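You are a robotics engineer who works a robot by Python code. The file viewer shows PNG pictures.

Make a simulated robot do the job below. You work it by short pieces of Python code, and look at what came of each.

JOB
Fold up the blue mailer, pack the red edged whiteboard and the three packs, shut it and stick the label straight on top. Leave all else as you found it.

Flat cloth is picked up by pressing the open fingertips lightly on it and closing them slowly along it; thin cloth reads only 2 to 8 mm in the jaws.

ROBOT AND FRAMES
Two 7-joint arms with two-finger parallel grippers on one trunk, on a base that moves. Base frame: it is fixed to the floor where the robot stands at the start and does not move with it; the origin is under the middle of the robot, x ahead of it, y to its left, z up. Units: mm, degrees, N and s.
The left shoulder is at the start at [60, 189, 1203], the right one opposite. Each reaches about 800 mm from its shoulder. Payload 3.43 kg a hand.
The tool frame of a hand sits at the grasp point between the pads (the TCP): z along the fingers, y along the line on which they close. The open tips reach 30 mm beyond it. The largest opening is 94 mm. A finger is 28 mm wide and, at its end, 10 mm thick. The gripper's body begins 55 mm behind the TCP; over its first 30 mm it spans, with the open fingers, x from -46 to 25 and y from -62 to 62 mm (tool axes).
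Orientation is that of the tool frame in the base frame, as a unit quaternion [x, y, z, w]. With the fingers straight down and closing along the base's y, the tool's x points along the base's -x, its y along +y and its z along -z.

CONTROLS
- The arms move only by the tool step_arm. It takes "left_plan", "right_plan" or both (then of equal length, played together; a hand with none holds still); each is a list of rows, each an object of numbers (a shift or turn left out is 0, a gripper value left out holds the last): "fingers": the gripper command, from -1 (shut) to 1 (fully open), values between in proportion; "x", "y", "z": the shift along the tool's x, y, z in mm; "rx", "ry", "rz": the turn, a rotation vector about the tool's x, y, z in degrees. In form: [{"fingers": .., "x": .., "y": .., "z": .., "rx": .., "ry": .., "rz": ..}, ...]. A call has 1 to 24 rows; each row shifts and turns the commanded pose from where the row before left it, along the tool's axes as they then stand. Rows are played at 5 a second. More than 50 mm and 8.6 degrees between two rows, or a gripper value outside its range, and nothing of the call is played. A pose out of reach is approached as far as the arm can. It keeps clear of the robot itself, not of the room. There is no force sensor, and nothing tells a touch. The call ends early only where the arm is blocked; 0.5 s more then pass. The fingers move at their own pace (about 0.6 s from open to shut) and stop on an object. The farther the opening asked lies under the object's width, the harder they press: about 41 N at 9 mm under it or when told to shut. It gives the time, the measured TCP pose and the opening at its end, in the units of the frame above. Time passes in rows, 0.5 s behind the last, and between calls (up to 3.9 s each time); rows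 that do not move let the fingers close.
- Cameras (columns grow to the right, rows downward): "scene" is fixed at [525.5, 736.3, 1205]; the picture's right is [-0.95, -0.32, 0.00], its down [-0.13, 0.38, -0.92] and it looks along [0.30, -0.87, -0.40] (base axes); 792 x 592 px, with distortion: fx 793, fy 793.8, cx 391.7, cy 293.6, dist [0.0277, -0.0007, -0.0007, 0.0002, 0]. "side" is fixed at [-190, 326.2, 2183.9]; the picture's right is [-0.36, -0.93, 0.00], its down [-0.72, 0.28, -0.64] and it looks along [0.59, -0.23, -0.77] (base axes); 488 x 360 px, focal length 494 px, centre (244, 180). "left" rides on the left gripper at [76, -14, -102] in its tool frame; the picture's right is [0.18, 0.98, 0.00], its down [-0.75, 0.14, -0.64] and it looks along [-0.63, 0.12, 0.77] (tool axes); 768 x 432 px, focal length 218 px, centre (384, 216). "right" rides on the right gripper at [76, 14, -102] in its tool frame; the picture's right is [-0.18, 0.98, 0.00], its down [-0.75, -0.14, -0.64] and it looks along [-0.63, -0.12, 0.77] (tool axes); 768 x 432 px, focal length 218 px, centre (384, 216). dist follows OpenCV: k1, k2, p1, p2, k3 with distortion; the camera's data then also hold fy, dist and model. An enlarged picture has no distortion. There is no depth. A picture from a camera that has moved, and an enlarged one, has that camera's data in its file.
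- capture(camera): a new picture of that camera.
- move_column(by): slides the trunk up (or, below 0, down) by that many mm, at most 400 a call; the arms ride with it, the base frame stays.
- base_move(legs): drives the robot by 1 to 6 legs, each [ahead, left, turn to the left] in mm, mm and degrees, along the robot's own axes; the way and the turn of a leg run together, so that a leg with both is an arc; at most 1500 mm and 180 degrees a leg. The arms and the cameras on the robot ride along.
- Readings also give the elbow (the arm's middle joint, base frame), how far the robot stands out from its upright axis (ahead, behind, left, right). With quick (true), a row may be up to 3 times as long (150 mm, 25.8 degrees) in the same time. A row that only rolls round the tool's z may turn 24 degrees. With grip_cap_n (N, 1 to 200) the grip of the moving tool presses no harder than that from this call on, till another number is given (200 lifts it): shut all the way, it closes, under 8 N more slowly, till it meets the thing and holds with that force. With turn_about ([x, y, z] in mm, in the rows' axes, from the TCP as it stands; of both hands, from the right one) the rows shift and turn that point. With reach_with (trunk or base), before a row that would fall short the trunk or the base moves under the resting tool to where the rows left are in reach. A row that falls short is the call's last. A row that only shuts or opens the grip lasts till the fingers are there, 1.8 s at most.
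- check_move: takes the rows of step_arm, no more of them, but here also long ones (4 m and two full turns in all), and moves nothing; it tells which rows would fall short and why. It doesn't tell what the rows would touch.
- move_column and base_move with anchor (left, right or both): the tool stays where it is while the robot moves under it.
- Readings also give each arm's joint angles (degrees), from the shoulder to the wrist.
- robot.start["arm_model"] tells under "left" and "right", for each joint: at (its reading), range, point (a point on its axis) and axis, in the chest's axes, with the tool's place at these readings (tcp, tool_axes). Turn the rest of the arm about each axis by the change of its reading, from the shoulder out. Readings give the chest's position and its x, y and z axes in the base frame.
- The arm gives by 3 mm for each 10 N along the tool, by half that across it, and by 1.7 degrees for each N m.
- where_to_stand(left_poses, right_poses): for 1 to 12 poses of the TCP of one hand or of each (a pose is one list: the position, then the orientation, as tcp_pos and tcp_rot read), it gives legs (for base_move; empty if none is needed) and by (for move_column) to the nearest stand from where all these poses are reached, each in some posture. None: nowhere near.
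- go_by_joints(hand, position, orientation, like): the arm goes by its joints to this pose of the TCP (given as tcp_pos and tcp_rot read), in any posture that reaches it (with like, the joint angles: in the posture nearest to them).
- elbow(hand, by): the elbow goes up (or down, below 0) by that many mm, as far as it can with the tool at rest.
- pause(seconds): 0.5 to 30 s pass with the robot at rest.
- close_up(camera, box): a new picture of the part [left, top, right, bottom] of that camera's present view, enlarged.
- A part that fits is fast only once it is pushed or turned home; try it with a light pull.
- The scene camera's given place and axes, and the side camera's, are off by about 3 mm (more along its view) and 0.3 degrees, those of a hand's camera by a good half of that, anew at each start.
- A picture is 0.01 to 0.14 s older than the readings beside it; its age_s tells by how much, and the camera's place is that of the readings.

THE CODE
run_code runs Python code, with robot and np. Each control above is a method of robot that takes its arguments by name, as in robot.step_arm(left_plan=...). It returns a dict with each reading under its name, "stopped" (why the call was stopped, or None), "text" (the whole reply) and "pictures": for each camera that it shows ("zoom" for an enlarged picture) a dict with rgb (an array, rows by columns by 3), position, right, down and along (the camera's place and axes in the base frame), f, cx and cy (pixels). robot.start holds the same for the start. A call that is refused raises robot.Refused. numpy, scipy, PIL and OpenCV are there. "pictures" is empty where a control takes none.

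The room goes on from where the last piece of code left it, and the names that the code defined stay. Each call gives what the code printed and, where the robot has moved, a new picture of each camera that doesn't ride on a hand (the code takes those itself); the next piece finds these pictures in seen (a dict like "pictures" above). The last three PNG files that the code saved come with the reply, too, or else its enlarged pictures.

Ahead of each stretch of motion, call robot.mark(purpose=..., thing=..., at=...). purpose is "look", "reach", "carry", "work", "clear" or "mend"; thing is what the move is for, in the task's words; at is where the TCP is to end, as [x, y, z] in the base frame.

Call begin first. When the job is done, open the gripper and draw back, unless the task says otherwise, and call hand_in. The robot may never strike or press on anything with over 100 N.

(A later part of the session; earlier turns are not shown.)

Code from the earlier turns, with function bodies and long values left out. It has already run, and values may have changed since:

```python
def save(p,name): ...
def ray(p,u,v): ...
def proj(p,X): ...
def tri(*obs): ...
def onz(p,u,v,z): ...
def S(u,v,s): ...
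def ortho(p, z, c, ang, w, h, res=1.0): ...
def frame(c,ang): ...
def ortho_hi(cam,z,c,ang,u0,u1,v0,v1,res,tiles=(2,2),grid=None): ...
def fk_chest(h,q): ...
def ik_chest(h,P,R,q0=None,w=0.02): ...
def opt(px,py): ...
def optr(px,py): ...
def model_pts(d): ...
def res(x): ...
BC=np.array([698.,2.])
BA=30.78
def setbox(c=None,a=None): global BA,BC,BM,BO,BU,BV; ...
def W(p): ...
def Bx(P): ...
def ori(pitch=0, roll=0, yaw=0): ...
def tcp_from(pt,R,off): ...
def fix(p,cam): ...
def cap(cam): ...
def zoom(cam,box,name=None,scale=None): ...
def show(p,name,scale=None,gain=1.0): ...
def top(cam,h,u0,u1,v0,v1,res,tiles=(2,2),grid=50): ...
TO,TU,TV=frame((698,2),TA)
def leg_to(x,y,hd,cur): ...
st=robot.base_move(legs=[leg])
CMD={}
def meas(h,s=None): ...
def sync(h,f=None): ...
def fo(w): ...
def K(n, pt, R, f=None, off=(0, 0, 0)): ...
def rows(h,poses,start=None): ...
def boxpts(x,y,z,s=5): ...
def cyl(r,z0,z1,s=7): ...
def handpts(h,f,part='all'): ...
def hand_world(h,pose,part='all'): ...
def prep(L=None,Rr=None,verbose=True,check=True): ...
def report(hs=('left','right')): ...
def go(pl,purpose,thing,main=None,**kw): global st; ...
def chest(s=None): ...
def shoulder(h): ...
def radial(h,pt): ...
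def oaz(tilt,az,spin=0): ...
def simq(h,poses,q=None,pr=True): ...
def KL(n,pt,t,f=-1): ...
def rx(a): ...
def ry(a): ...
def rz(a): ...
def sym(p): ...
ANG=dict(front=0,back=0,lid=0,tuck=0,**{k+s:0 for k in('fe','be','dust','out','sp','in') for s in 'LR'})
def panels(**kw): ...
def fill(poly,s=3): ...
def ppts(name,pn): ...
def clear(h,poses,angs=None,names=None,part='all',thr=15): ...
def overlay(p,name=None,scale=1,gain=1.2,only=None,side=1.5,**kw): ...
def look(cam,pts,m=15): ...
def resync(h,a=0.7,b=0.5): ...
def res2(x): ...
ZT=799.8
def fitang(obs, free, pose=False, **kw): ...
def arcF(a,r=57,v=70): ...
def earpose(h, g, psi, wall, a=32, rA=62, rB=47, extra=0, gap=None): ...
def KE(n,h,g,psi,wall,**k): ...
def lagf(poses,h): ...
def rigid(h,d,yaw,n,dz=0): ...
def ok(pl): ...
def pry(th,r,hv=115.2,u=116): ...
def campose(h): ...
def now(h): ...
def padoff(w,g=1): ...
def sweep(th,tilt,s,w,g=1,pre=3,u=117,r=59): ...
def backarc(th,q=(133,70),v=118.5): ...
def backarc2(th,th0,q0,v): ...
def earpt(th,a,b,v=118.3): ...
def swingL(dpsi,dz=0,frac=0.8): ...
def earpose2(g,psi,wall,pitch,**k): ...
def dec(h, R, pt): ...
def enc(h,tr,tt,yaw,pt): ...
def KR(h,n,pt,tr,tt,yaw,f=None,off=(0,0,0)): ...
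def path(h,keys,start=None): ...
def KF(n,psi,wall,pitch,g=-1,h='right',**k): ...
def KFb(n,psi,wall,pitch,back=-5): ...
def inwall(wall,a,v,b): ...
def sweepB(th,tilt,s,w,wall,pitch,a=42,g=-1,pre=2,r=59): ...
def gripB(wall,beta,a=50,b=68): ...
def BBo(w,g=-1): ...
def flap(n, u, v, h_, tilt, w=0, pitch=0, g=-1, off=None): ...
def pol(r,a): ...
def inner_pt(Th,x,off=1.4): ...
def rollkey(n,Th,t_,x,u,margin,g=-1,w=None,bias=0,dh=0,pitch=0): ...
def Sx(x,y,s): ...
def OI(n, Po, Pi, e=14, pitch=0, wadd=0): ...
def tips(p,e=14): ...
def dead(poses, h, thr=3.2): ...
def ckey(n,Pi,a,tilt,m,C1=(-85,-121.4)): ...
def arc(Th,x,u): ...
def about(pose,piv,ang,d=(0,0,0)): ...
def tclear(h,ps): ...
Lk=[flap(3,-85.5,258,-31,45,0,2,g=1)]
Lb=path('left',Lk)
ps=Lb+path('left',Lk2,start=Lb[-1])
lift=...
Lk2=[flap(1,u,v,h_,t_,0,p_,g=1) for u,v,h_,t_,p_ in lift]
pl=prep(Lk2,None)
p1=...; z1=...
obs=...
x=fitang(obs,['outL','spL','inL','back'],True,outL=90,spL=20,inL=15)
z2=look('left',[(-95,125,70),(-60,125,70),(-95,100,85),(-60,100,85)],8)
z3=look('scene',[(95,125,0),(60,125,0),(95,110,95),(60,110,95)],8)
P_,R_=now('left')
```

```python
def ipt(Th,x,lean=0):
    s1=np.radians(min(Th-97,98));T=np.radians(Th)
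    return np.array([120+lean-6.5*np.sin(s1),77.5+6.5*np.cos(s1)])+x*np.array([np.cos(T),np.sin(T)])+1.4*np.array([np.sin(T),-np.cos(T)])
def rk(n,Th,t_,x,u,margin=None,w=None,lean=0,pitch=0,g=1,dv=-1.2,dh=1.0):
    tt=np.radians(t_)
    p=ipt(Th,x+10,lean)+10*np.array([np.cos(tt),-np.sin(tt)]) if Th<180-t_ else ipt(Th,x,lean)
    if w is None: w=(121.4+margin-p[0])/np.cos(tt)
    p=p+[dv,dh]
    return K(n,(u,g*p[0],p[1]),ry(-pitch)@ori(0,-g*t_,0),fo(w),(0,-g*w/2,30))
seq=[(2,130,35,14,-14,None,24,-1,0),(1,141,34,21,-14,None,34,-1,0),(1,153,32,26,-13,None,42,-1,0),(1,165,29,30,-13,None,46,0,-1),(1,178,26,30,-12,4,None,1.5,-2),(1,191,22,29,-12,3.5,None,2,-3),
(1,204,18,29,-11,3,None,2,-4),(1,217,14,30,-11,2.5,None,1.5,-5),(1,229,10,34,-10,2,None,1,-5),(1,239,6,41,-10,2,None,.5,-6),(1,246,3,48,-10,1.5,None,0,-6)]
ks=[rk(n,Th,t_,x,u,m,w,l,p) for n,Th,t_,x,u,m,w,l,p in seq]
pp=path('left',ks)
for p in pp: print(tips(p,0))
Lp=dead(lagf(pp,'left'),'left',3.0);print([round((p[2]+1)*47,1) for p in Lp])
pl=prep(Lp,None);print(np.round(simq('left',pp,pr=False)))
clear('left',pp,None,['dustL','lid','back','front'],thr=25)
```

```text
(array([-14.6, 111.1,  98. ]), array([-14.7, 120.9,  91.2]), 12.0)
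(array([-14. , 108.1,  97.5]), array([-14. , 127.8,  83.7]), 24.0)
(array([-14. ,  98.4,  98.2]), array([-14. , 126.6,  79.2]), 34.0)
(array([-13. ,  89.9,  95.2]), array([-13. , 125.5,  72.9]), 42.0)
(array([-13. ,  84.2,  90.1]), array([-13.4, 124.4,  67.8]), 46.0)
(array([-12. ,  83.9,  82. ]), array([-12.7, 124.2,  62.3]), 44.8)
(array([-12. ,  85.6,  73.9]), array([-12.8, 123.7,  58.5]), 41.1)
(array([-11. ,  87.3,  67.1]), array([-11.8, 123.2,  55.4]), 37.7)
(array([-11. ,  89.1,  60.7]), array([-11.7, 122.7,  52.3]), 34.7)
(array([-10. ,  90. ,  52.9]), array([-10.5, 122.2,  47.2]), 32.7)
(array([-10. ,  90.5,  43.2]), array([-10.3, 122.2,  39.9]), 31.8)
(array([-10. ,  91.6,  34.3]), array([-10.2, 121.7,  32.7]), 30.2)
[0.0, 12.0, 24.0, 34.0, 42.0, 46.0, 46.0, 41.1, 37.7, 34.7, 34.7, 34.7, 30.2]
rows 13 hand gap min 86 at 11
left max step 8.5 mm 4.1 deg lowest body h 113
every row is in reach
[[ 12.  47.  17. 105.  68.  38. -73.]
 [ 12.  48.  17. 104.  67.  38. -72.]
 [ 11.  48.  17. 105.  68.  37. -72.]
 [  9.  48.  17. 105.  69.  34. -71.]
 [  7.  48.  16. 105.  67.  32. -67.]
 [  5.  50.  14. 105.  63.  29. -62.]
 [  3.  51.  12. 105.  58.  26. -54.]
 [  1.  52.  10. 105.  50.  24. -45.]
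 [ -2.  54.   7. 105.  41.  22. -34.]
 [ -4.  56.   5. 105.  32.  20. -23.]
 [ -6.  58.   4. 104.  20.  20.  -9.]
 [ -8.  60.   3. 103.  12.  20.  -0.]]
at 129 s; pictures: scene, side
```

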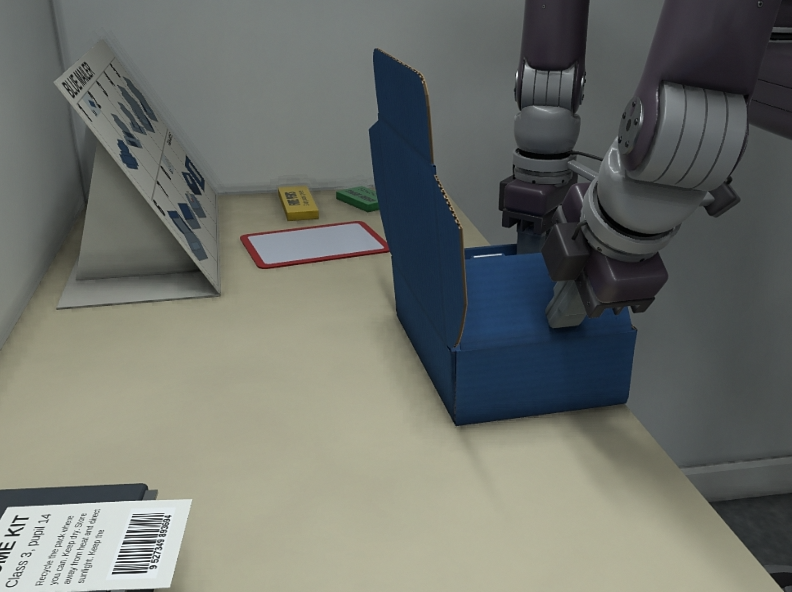

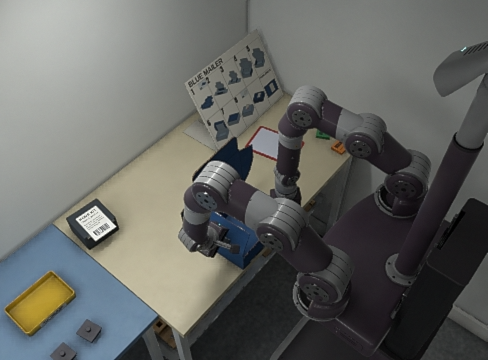

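```python
ws=[0,12,24,34,42,46,46,41.1,37.7,34.5,34.5,31,31]
Lp=[(p[0],p[1],fo(w)) for p,w in zip(Lp,ws)]
pl=prep(Lp[:8],None,verbose=False)
if ok(pl):
    go(pl,'work','blue mailer (left inner wall)')
    z1=look('left',[(-100,130,0),(30,130,0),(-100,40,100),(30,40,100),(-100,130,100)],10);overlay(z1,'a.png',1.4,1.6,only=['inL','outL','spL','feL','front'],side=-1.4,outL=89,spL=98,inL=17,feL=90)
    p1=look('scene',[(-100,-130,0),(100,-130,100),(-100,140,0),(100,140,100),(-100,-130,100),(100,140,0)]);overlay(p1,'c.png',1.5,outL=89,spL=98,inL=17,only=['inL','outL','spL','front','back'])
    P_,R_=now('left');print(tips((P_,R_,fo(st['left_grip_width'])),0))
```

```text
left box [ -8.6 113.3  93.1] meas-cmd [ 0.8 -1.2  3.4] [-0.7 -0.4 -0.3] grip 41.5 q [  1.  52.  11. 105.  51.  24. -46.]
right box [ -82.2 -106.8   57.6] meas-cmd [7.4 2.  2.4] [ 0.8 -1.8 -1. ] grip 21.2 q [-18.  55.   8. 116. 132.  -2. -70.]
(array([-8.1, 84.3, 70.7]), array([ -8.8, 123.7,  57.5]), 41.5)
at 132 s; pictures: scene, side, a.png, c.png
```

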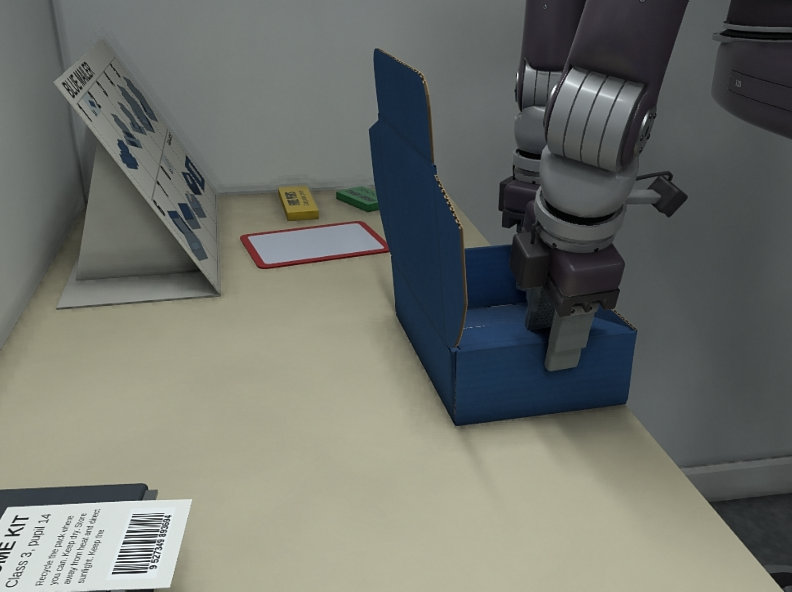

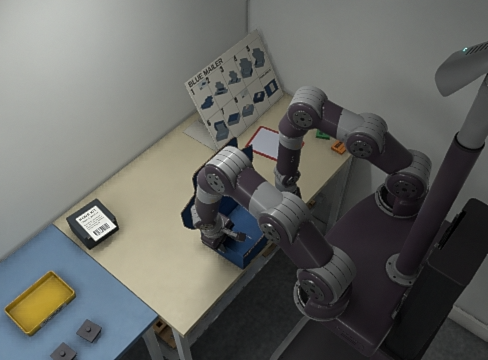

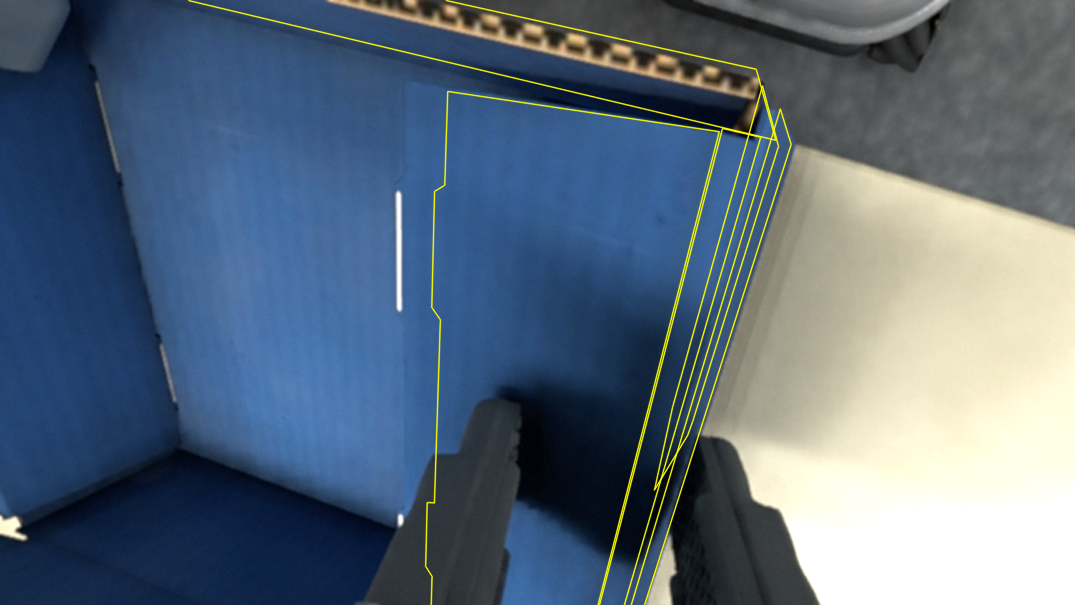

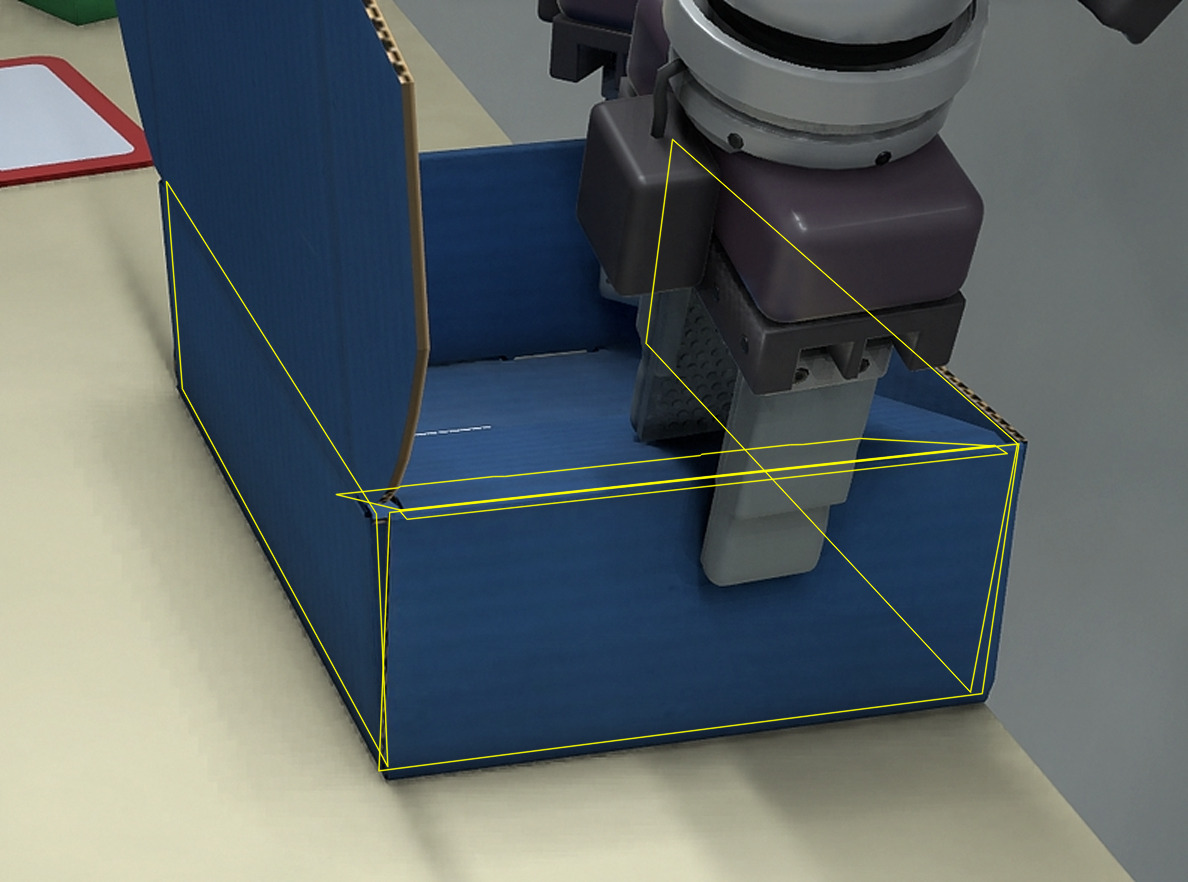

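```python
z2=look('left',[(-95,125,70),(-60,125,70),(-95,100,85),(-60,100,85)],8);show(z2,'a.png',1.4,2.4)
overlay(z2,'b.png',1.4,2.4,only=['inL','outL','spL','feL','front'],side=-1.4,outL=90,spL=90,inL=15,feL=90)
z3=look('right',[(-85,120,0),(85,120,0),(-85,120,80),(85,120,80),(0,40,60)],5);show(z3,'c.png',1.4,2.5)
```

```text
at 132 s; pictures: a.png, b.png, c.png
```

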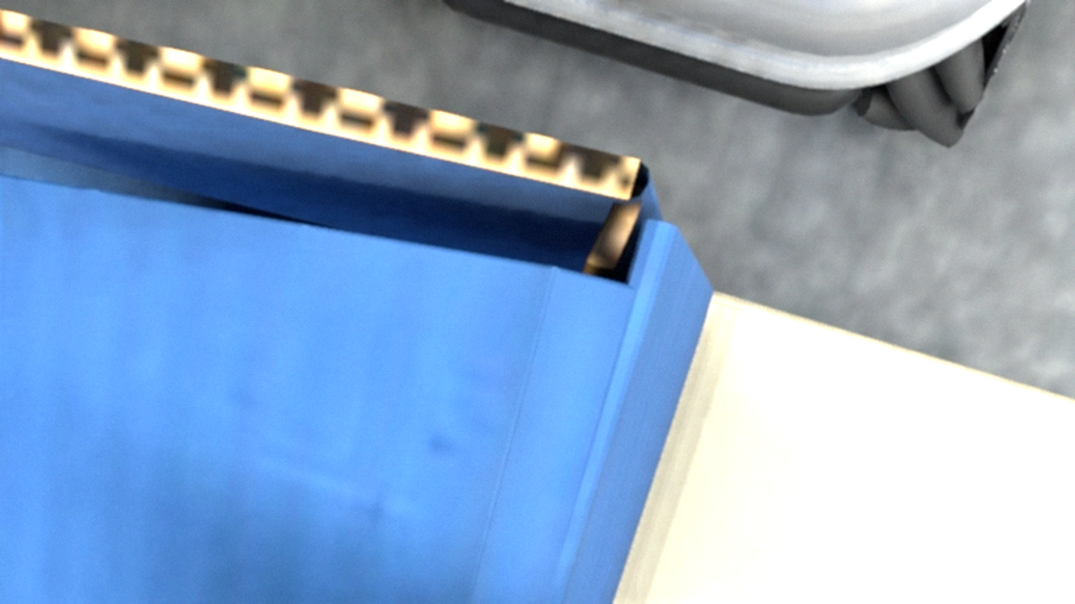

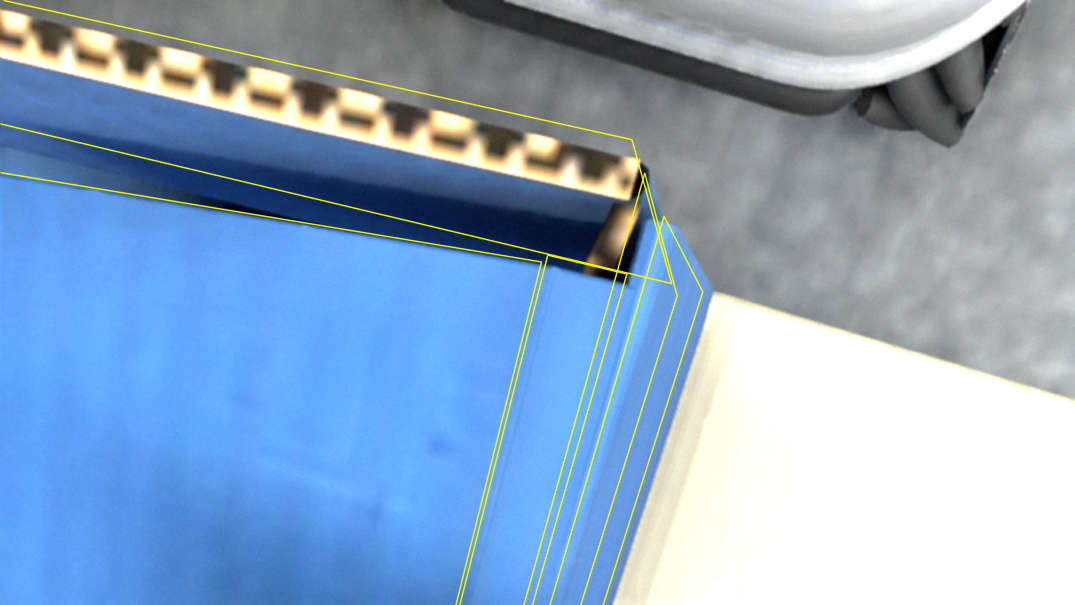

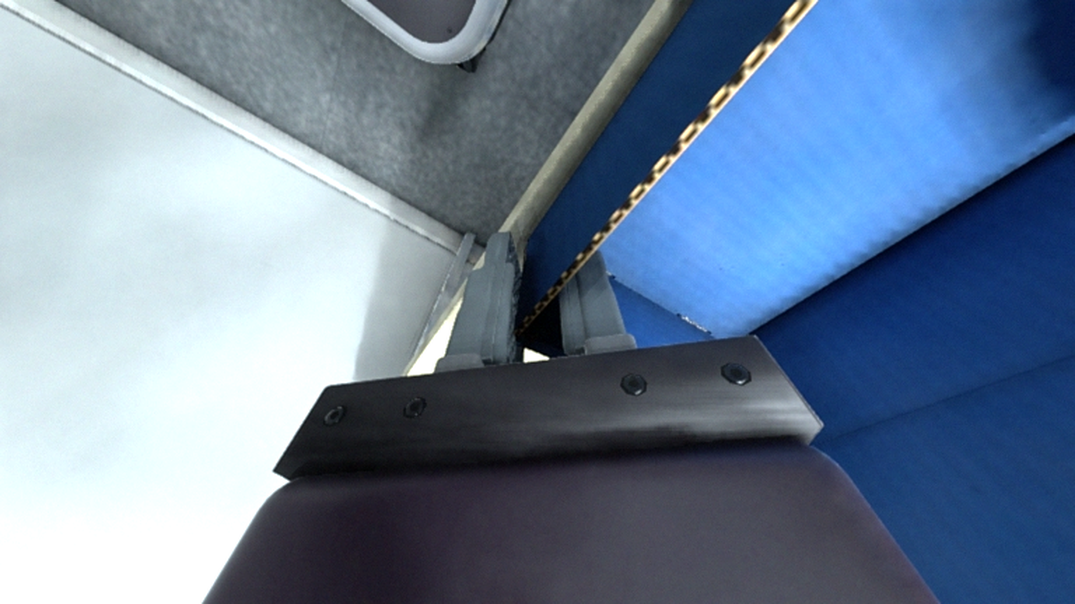

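```python
setbox(W((0.5,0.8,0))[:2])
seq=[(1,209,17,30,-11,5,None,3.5,-4),(1,220,13,31,-11,4.5,None,3.5,-5),(1,231,9,35,-10,3.5,None,2.5,-5),(1,240,6,42,-10,3,None,1.5,-6),(1,246,3,48,-10,2.5,None,1,-6)]
ks=[rk(n,Th,t_,x,u,m,w,l,p,dv=0,dh=-1) for n,Th,t_,x,u,m,w,l,p in seq]
pp=path('left',ks)
for p in pp: print(tips(p,0))
ws=[41.1,37.5,34.3,34.3,30.5]
Lp=[(p[0],p[1],fo(w)) for p,w in zip(pp,ws)]
pl=prep(Lp,None)
if ok(pl):
    go(pl,'work','blue mailer (left inner wall)')
    z1=look('left',[(-100,130,0),(60,130,0),(-100,60,100),(30,60,100),(-100,130,100),(60,60,0)],10);overlay(z1,'a.png',1.4,1.8,only=['inL','outL','spL','feL','front'],side=-1.4,outL=89,spL=98,inL=58,feL=90)
    p1=look('scene',[(-100,-130,0),(100,-130,100),(-100,140,0),(100,140,100),(-100,-130,100),(100,140,0)]);overlay(p1,'c.png',1.5,outL=89,spL=98,inL=58,only=['inL','outL','spL','front','back'])
    P_,R_=now('left');print(tips((P_,R_,fo(st['left_grip_width'])),0))
```

```text
(array([-11. ,  90.1,  62.3]), array([-11.8, 126.4,  51.2]), 37.9)
(array([-11. ,  92.4,  56.7]), array([-11.7, 125.9,  49. ]), 34.4)
(array([-10. ,  92.9,  49.3]), array([-10.4, 124.9,  44.2]), 32.3)
(array([-10. ,  92.9,  39.9]), array([-10.3, 124.4,  36.6]), 31.7)
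(array([-10. ,  93.8,  32.3]), array([-10.2, 123.9,  30.7]), 30.2)
rows 5 hand gap min 89 at 4
left max step 8.6 mm 4.1 deg lowest body h 111
every row is in reach
left box [ -5.9 110.   59. ] meas-cmd [ 1.1 -0.4 -2.3] [-0.2 -0.5 -0.3] grip 31.3 q [ -8.  60.   3. 103.  13.  19.  -2.]
right box [ -82.9 -106.4   56.8] meas-cmd [7.2 3.2 1.6] [ 0.8 -1.8 -0.9] grip 21.1 q [-18.  55.   8. 117. 132.  -2. -70.]
(array([-5.1, 92.4, 30.5]), array([ -5.1, 123.7,  28.8]), 31.3)
at 133 s; pictures: scene, side, a.png, c.png
```

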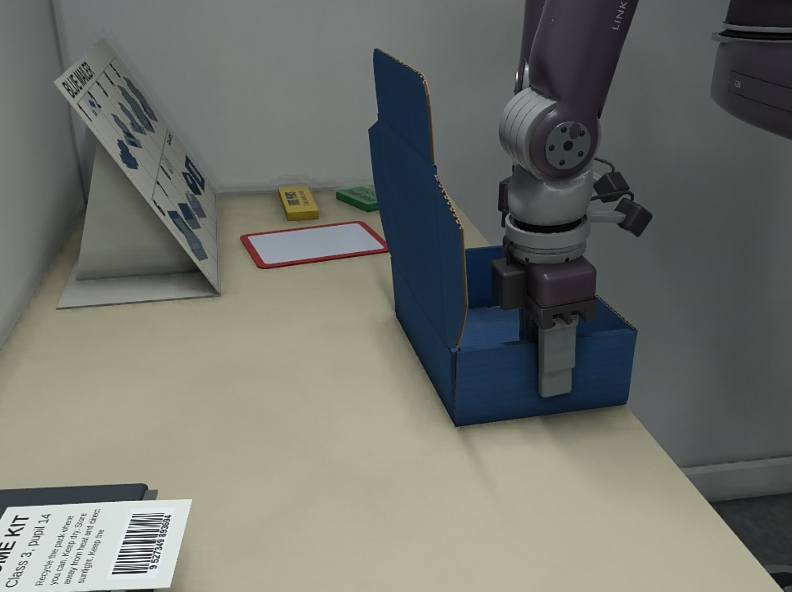

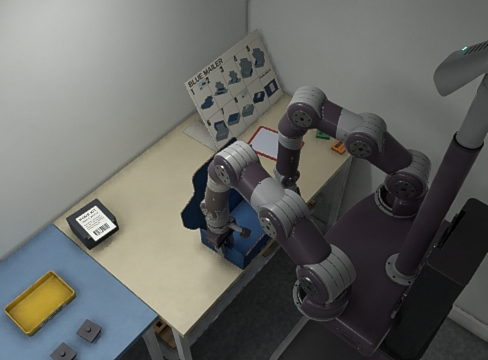

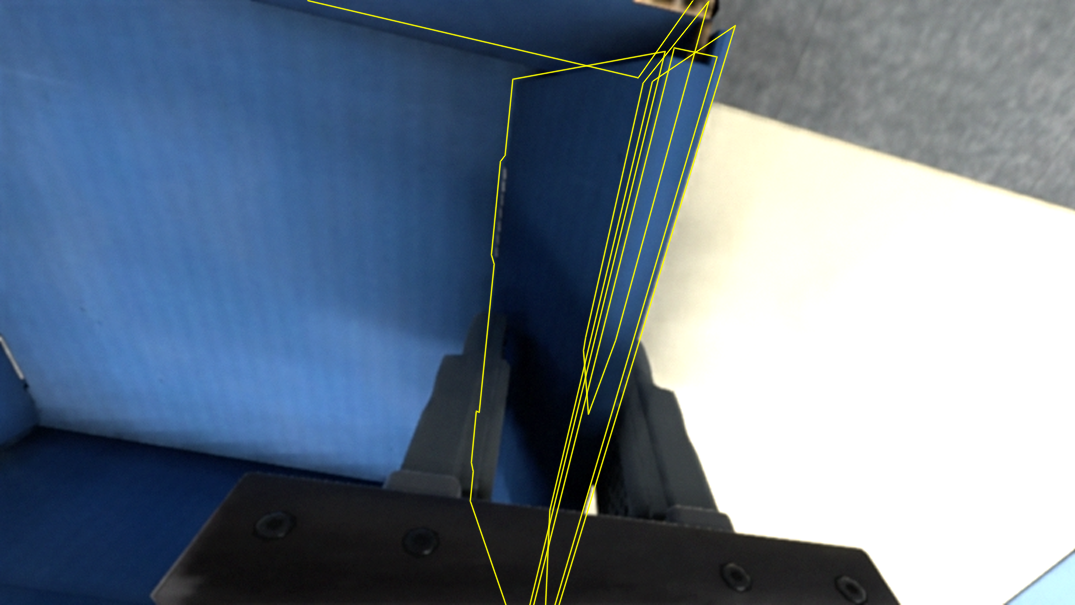

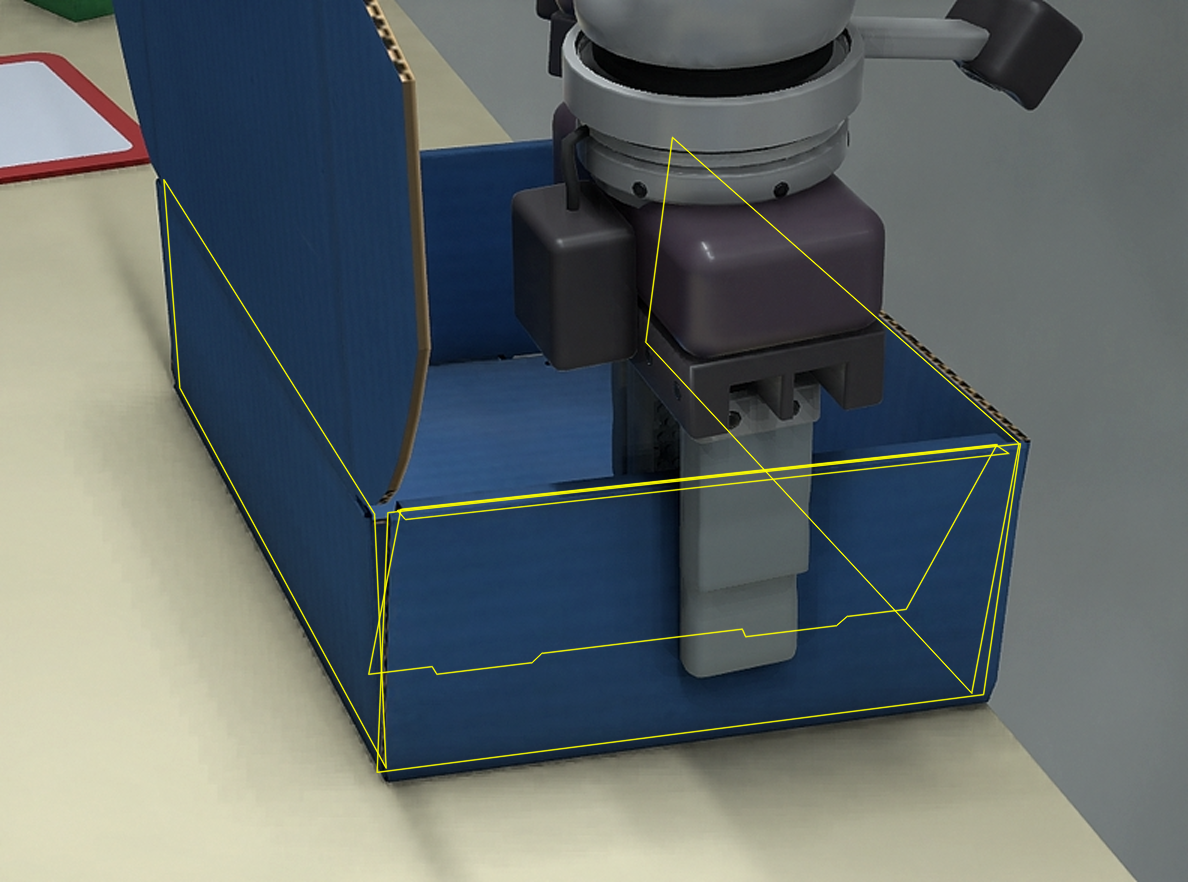

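```python
def pk(n,vi,vo,h_,tilt,u=-10,pitch=-6,g=1,f=None):
    w=(vo-vi)/np.cos(np.radians(tilt))
    return K(n,(u,g*vi,h_),ry(-pitch)@ori(0,-g*tilt,0),fo(w) if f is None else f,(0,-g*w/2,30))
ks=[pk(1,100,124.3,32.8,1),pk(1,106,125,33.3,-1.3),pk(1,111,125.8,33.6,-3.2)]
pp=path('left',ks)
Lp=[(pp[0][0],pp[0][1],fo(27)),(pp[1][0],pp[1][1],fo(21)),(pp[2][0],pp[2][1],fo(13)),(pp[2][0],pp[2][1],-1),(pp[2][0],pp[2][1],-1)]
pl=prep(Lp,None)
if ok(pl):
    go(pl,'work','blue mailer: left inner wall, tabs')
    print([k for k in st.keys()][-4:])
    z1=look('left',[(-90,125,0),(70,125,0),(-90,90,0),(70,90,0),(-90,125,80)],10);show(z1,'a.png',1.4,2.2)
    p1=look('scene',[(-100,-130,0),(100,-130,100),(-100,140,0),(100,140,100),(-100,-130,100),(100,140,0)]);overlay(p1,'c.png',1.5,outL=90,spL=90,inL=90,only=['inL','outL','spL','front','back'])
    z3=look('right',[(-85,112,0),(85,112,0),(-85,112,20),(85,112,20)],10);show(z3,'b.png',1.4,2.5)
    P_,R_=now('left');print(tips((P_,R_,fo(st['left_grip_width'])),0))
```

```text
rows 5 hand gap min 84 at 2
left max step 2.5 mm 2.3 deg lowest body h 113
every row is in reach
left box [ -3.7 117.5  62.3] meas-cmd [ 3.1  0.8 -1.5] [-1.2 -0.6  0.1] grip 12.7 q [ -9.  60.   2. 103.  -2.  20.  14.]
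right box [ -81.6 -107.3   58.1] meas-cmd [8.6 2.3 2.9] [ 0.7 -1.6 -0.9] grip 21.1 q [-18.  55.   8. 117. 132.  -2. -70.]
['stands out', 'chest position', 'chest axes', 'pictures']
Traceback (most recent call last):
  File "code112", line 13, in <module>
    z3=look('right',[(-85,112,0),(85,112,0),(-85,112,20),(85,112,20)],10);show(z3,'b.png',1.4,2.5)
  File "code20", line 57, in look
    return zoom(cam,[max(0,q[:,0].min()-m),max(0,q[:,1].min()-m),min(W_,q[:,0].max()+m),min(H_,q[:,1].max()+m)])
  File "code12", line 10, in zoom
    p=fix(robot.close_up(camera=cam,box=[int(b) for b in box])['pictures']['zoom'],cam)
          ~~~~~~~~~~~~~~^^^^^^^^^^^^^^^^^^^^^^^^^^^^^^^^^^^^^^
Refused: 955 is not a number from 0 to 768
at 135 s; pictures: scene, side, a.png, c.png
```

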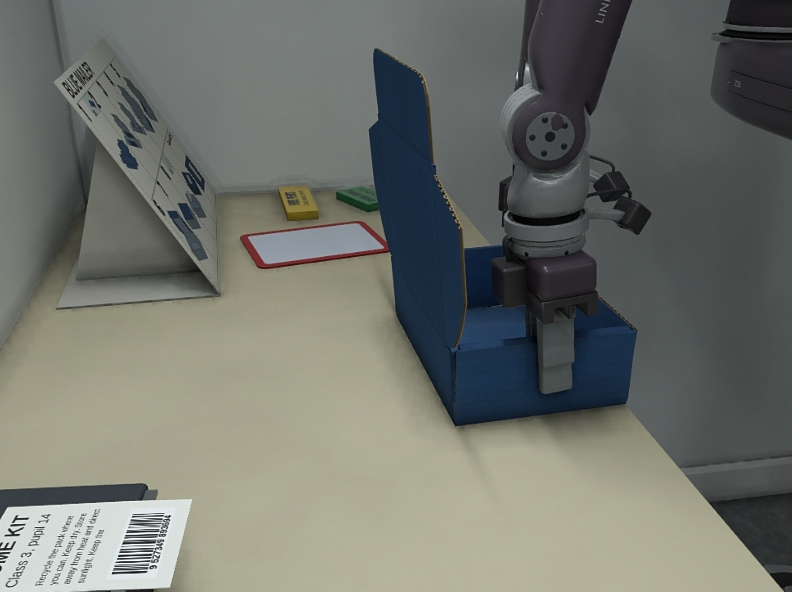

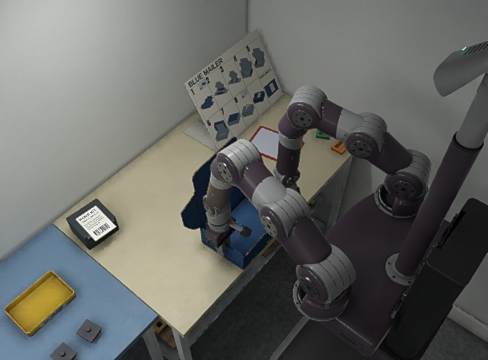

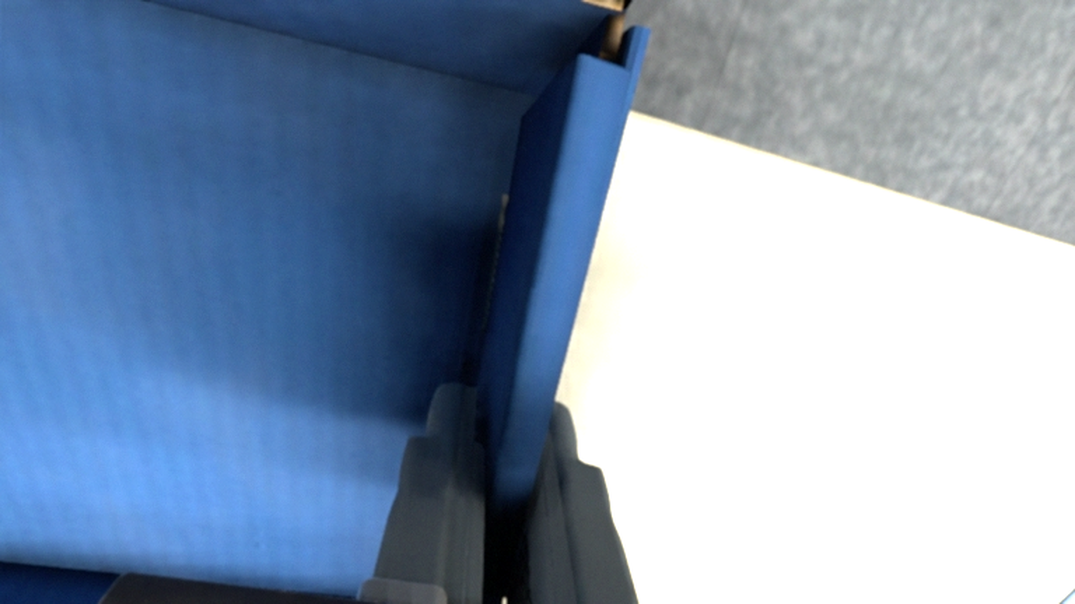

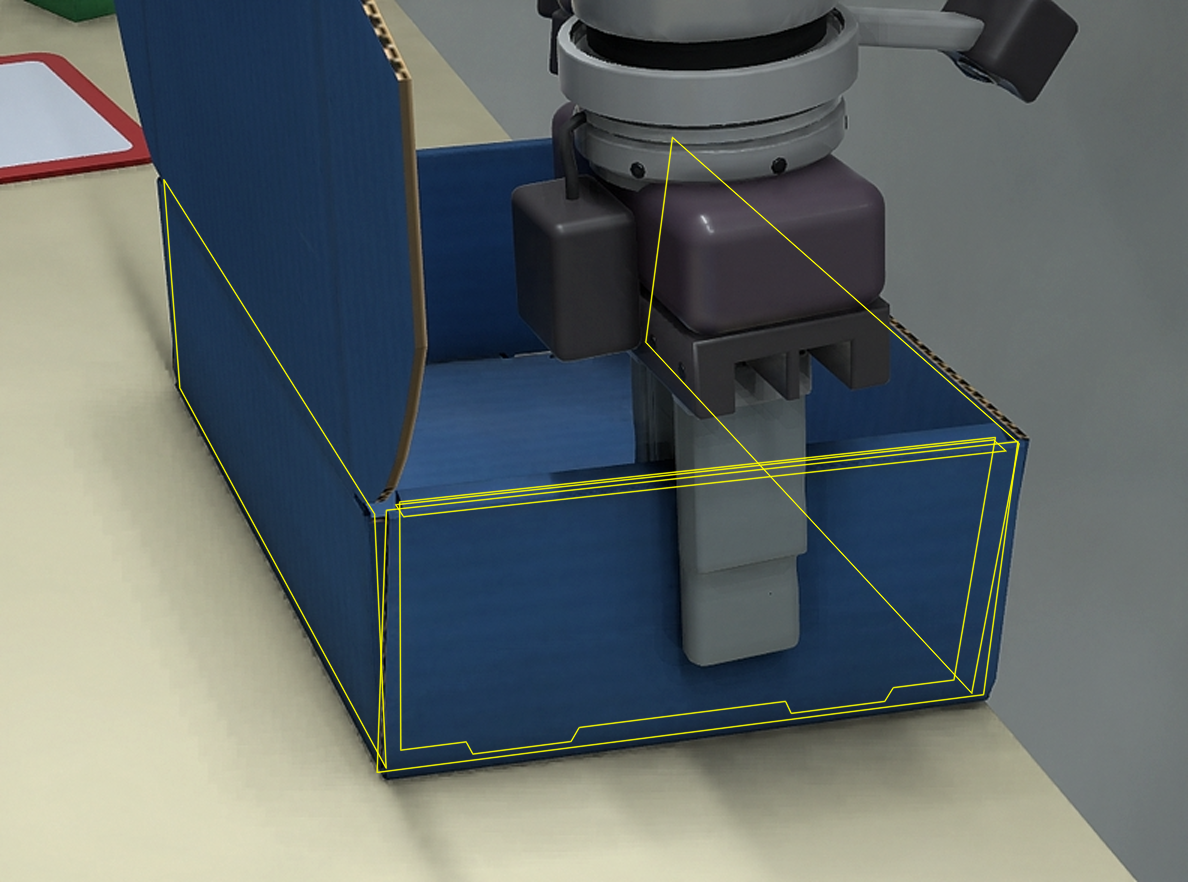

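```python
Pc,Rc,f=CMD['left']
Lp=[(Pc+BM@np.array([0,0,-13*s_]),Rc,-1) for s_ in (0.25,0.5,0.78,1)]
pl=prep(Lp,None,verbose=False)
if ok(pl):
    go(pl,'work','blue mailer: left tabs into slots',grip_cap_n=18)
    print([k for k in st.keys()][-4:])
    z1=look('left',[(-90,125,0),(-10,125,0),(-90,100,0),(-10,100,0),(-90,125,80)],10);show(z1,'a.png',1.4,2.6)
    p2=look('scene',[(-100,-130,0),(100,-130,100),(-100,140,0),(100,140,100),(-100,-130,100),(100,140,0)]);overlay(p2,'c.png',1.5,outL=90,spL=90,inL=90,only=['inL','outL','spL','front','back'])
    z3=look('side',[(-100,-130,0),(100,-130,100),(-100,140,0),(100,140,100),(-100,-130,100),(100,140,0)],5);show(z3,'b.png',2,1.8)
    P_,R_=now('left');print(tips((P_,R_,fo(st['left_grip_width'])),0))
```

```text
left box [ -4.2 117.7  54.7] meas-cmd [2.7 1.  3.9] [-1.  -0.4  0.2] grip 14.5 q [ -9.  62.   3. 102.  -3.  20.  15.]
right box [ -81.2 -107.5   55.8] meas-cmd [8.9 2.1 0.6] [ 0.5 -2.  -0.7] grip 21.2 q [-18.  54.  10. 115. 130.  -2. -69.]
['stands out', 'chest position', 'chest axes', 'pictures']
(array([ -5.8, 111.6,  23.3]), array([ -5.7, 126.1,  23.9]), 14.5)
at 136 s; pictures: scene, side, a.png, c.png, b.png
```

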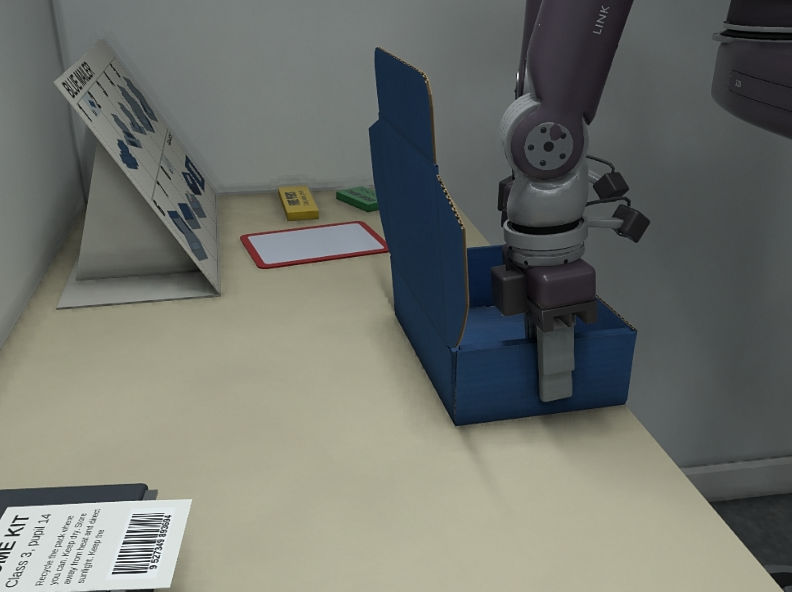

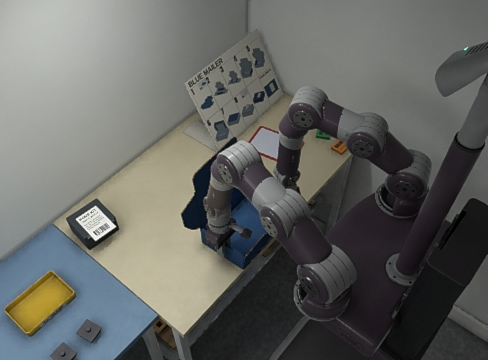

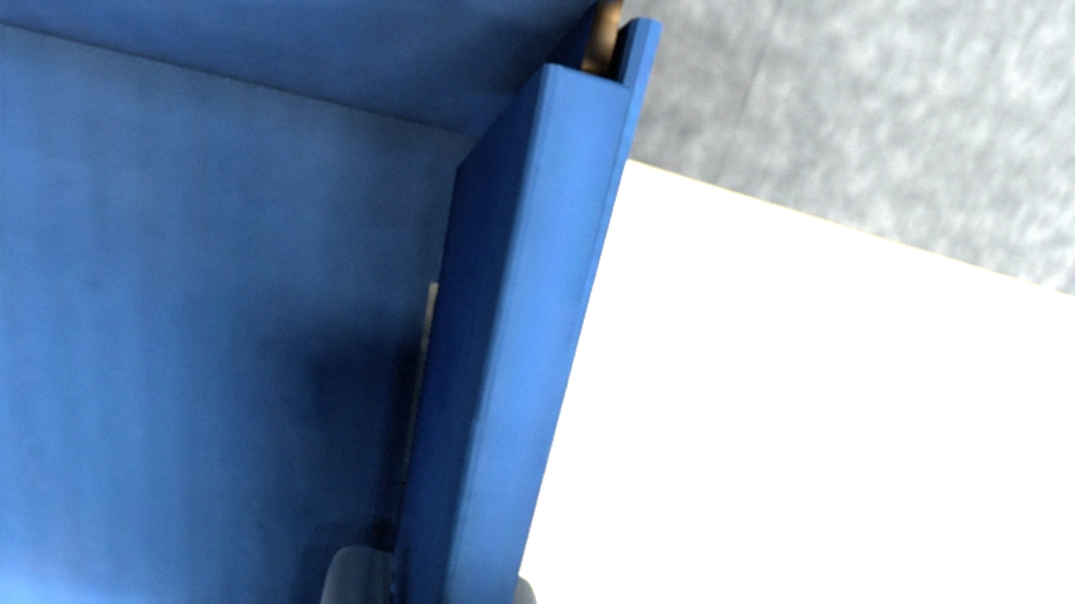

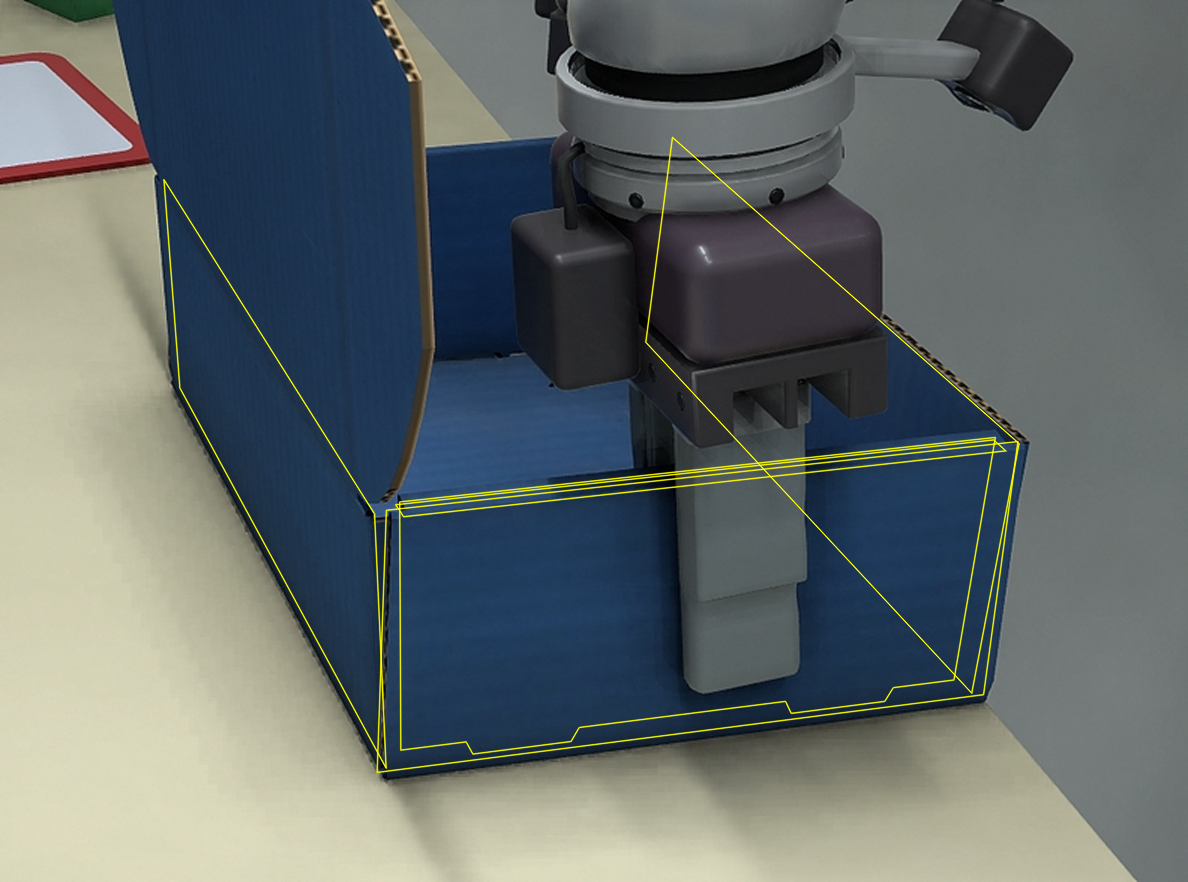

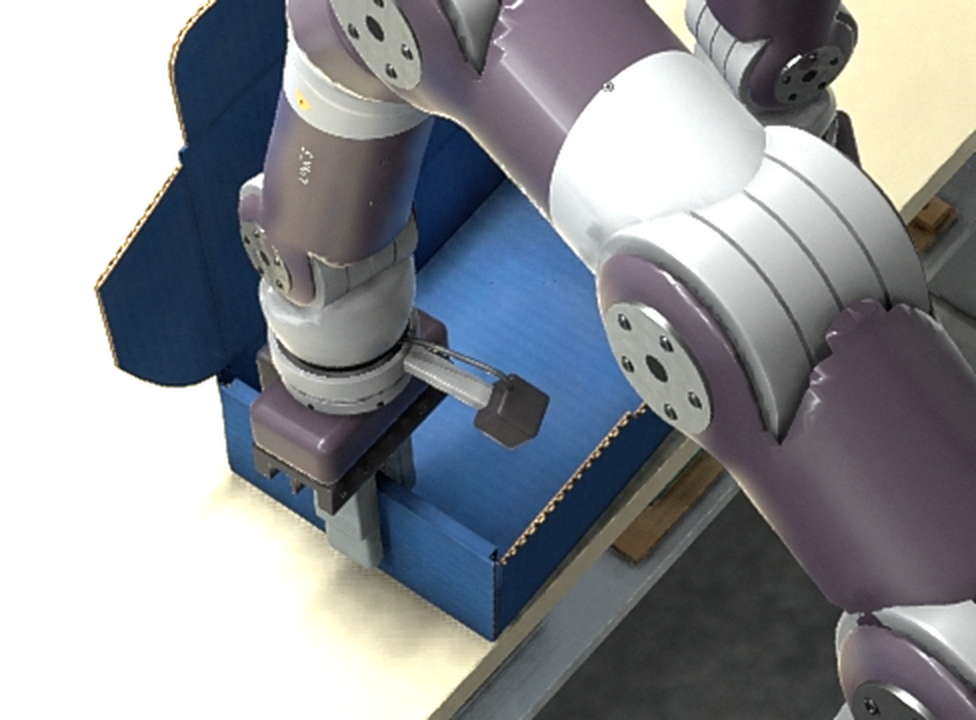

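```python
ANG.update(outL=90,spL=92,inL=88,feL=90,beL=90)
BOX=(BC.copy(),BA)
print('box in table frame',(BO-TO)@TU,(BO-TO)@TV,BA)
setbox((698,2),29.1)
print(Bx([282.9,-240.4,ZT]))
a=top('side',3,-180,300,-680,-180,0.6,(3,3));show(a,'a.png',gain=1.0)
zs=look('scene',[(30,-260,0),(220,-260,0),(30,-640,30),(220,-640,30),(-120,-500,0)],5);show(zs,'b.png',1.5,1.2)
for h in ('left','right'):
    am=robot.start['arm_model'][h]
    print(h,am if h=='left' else '')
setbox(*BOX)
```

```text
box in table frame -36.76950006327381 2.195544461293511 31.76568132642774
[-480.590546     -9.92457045    0.        ]
left {'at': [-2.87, 29.12, 20.76, 98.56, -0.01, 31.54, 2.87], 'range': [[-129.0, 129.0], [-18.0, 155.0], [-26.0, 95.0], [2.0, 147.0], [-164.0, 164.0], [-115.0, 55.0], [-172.0, 172.0]], 'point': [[58.3, 188.8, -99.5], [58.1, 188.8, 0.5], [135.1, 184.9, 139.3], [278.5, 177.7, 215.3], [353.4, 173.9, 159.8], [449.8, 169.1, 3.3], [449.9, 169.1, -66.7]], 'axis': [[-0.0016, -0.0001, 1.0], [0.0501, 0.9987, 0.0001], [0.0501, 0.9987, 0.0001], [0.0501, 0.9987, 0.0001], [-0.5241, 0.0262, 0.8513], [0.0502, 0.9987, 0.0002], [-0.002, -0.0001, 1.0]], 'slides': [False, False, False, False, False, False, False], 'tcp': [450.2, 169.1, -201.7], 'tool_axes': [[-1.0, 0.0, -0.002], [0.0, 1.0, 0.0001], [0.002, 0.0001, -1.0]]}
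right
at 136 s; pictures: a.png, b.png
```

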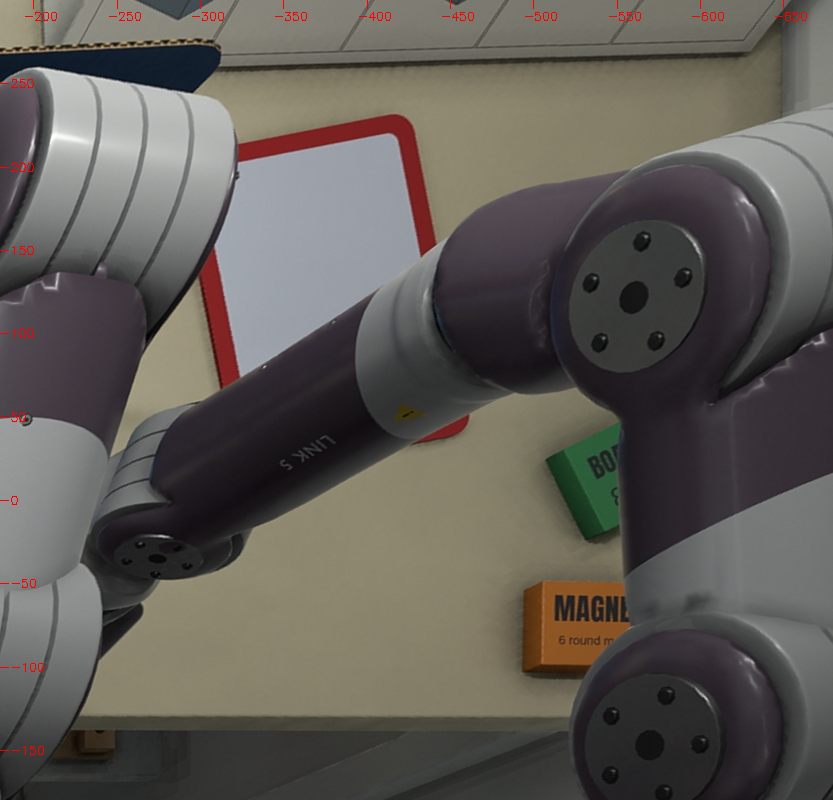

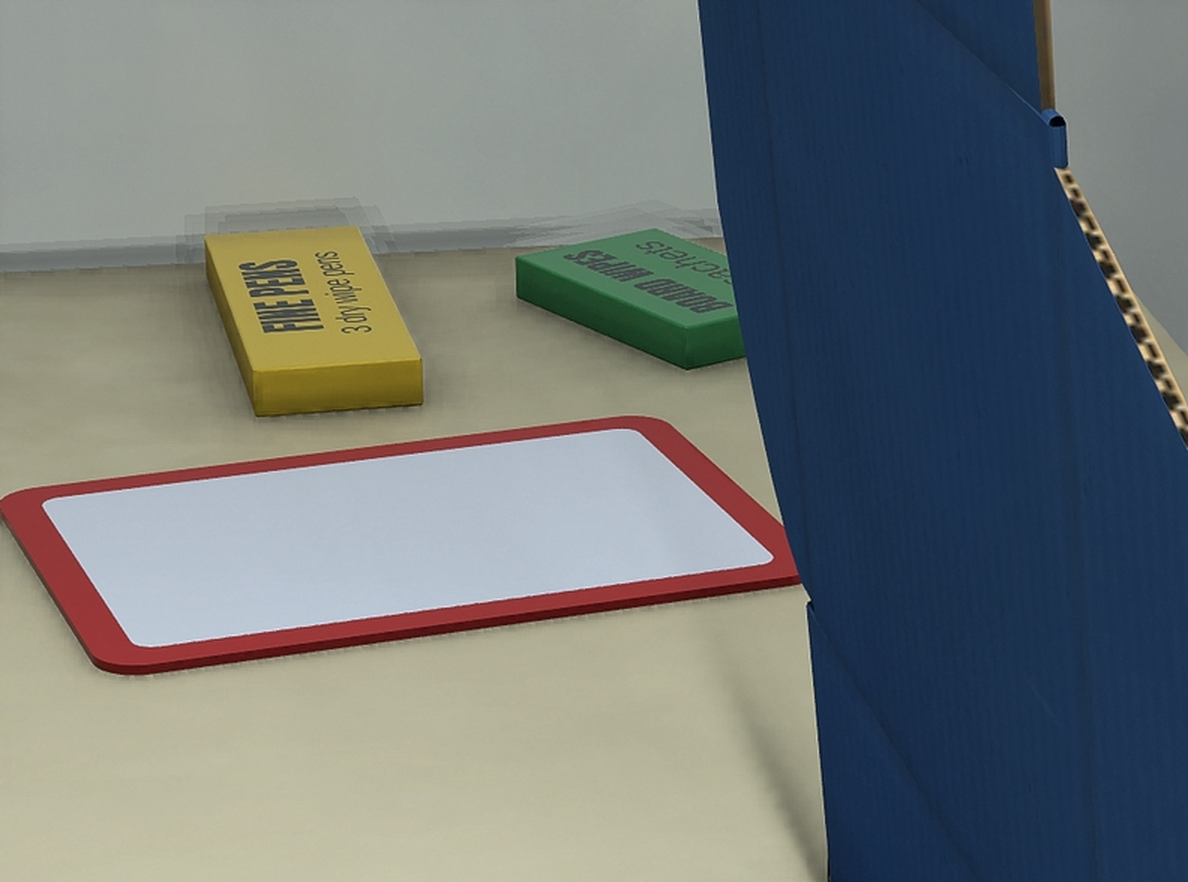

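```python
setbox((698,2),29.1)
zs=look('scene',[(15,-270,0),(245,-270,0),(15,-480,10),(245,-480,10)],5);show(zs,'b.png',1.5,1.2)
a=top('scene',3.5,0,280,-500,-260,0.35,(2,2));show(a,'a.png',gain=1.2)
setbox(*BOX)
```

```text
at 136 s; pictures: b.png, a.png
```

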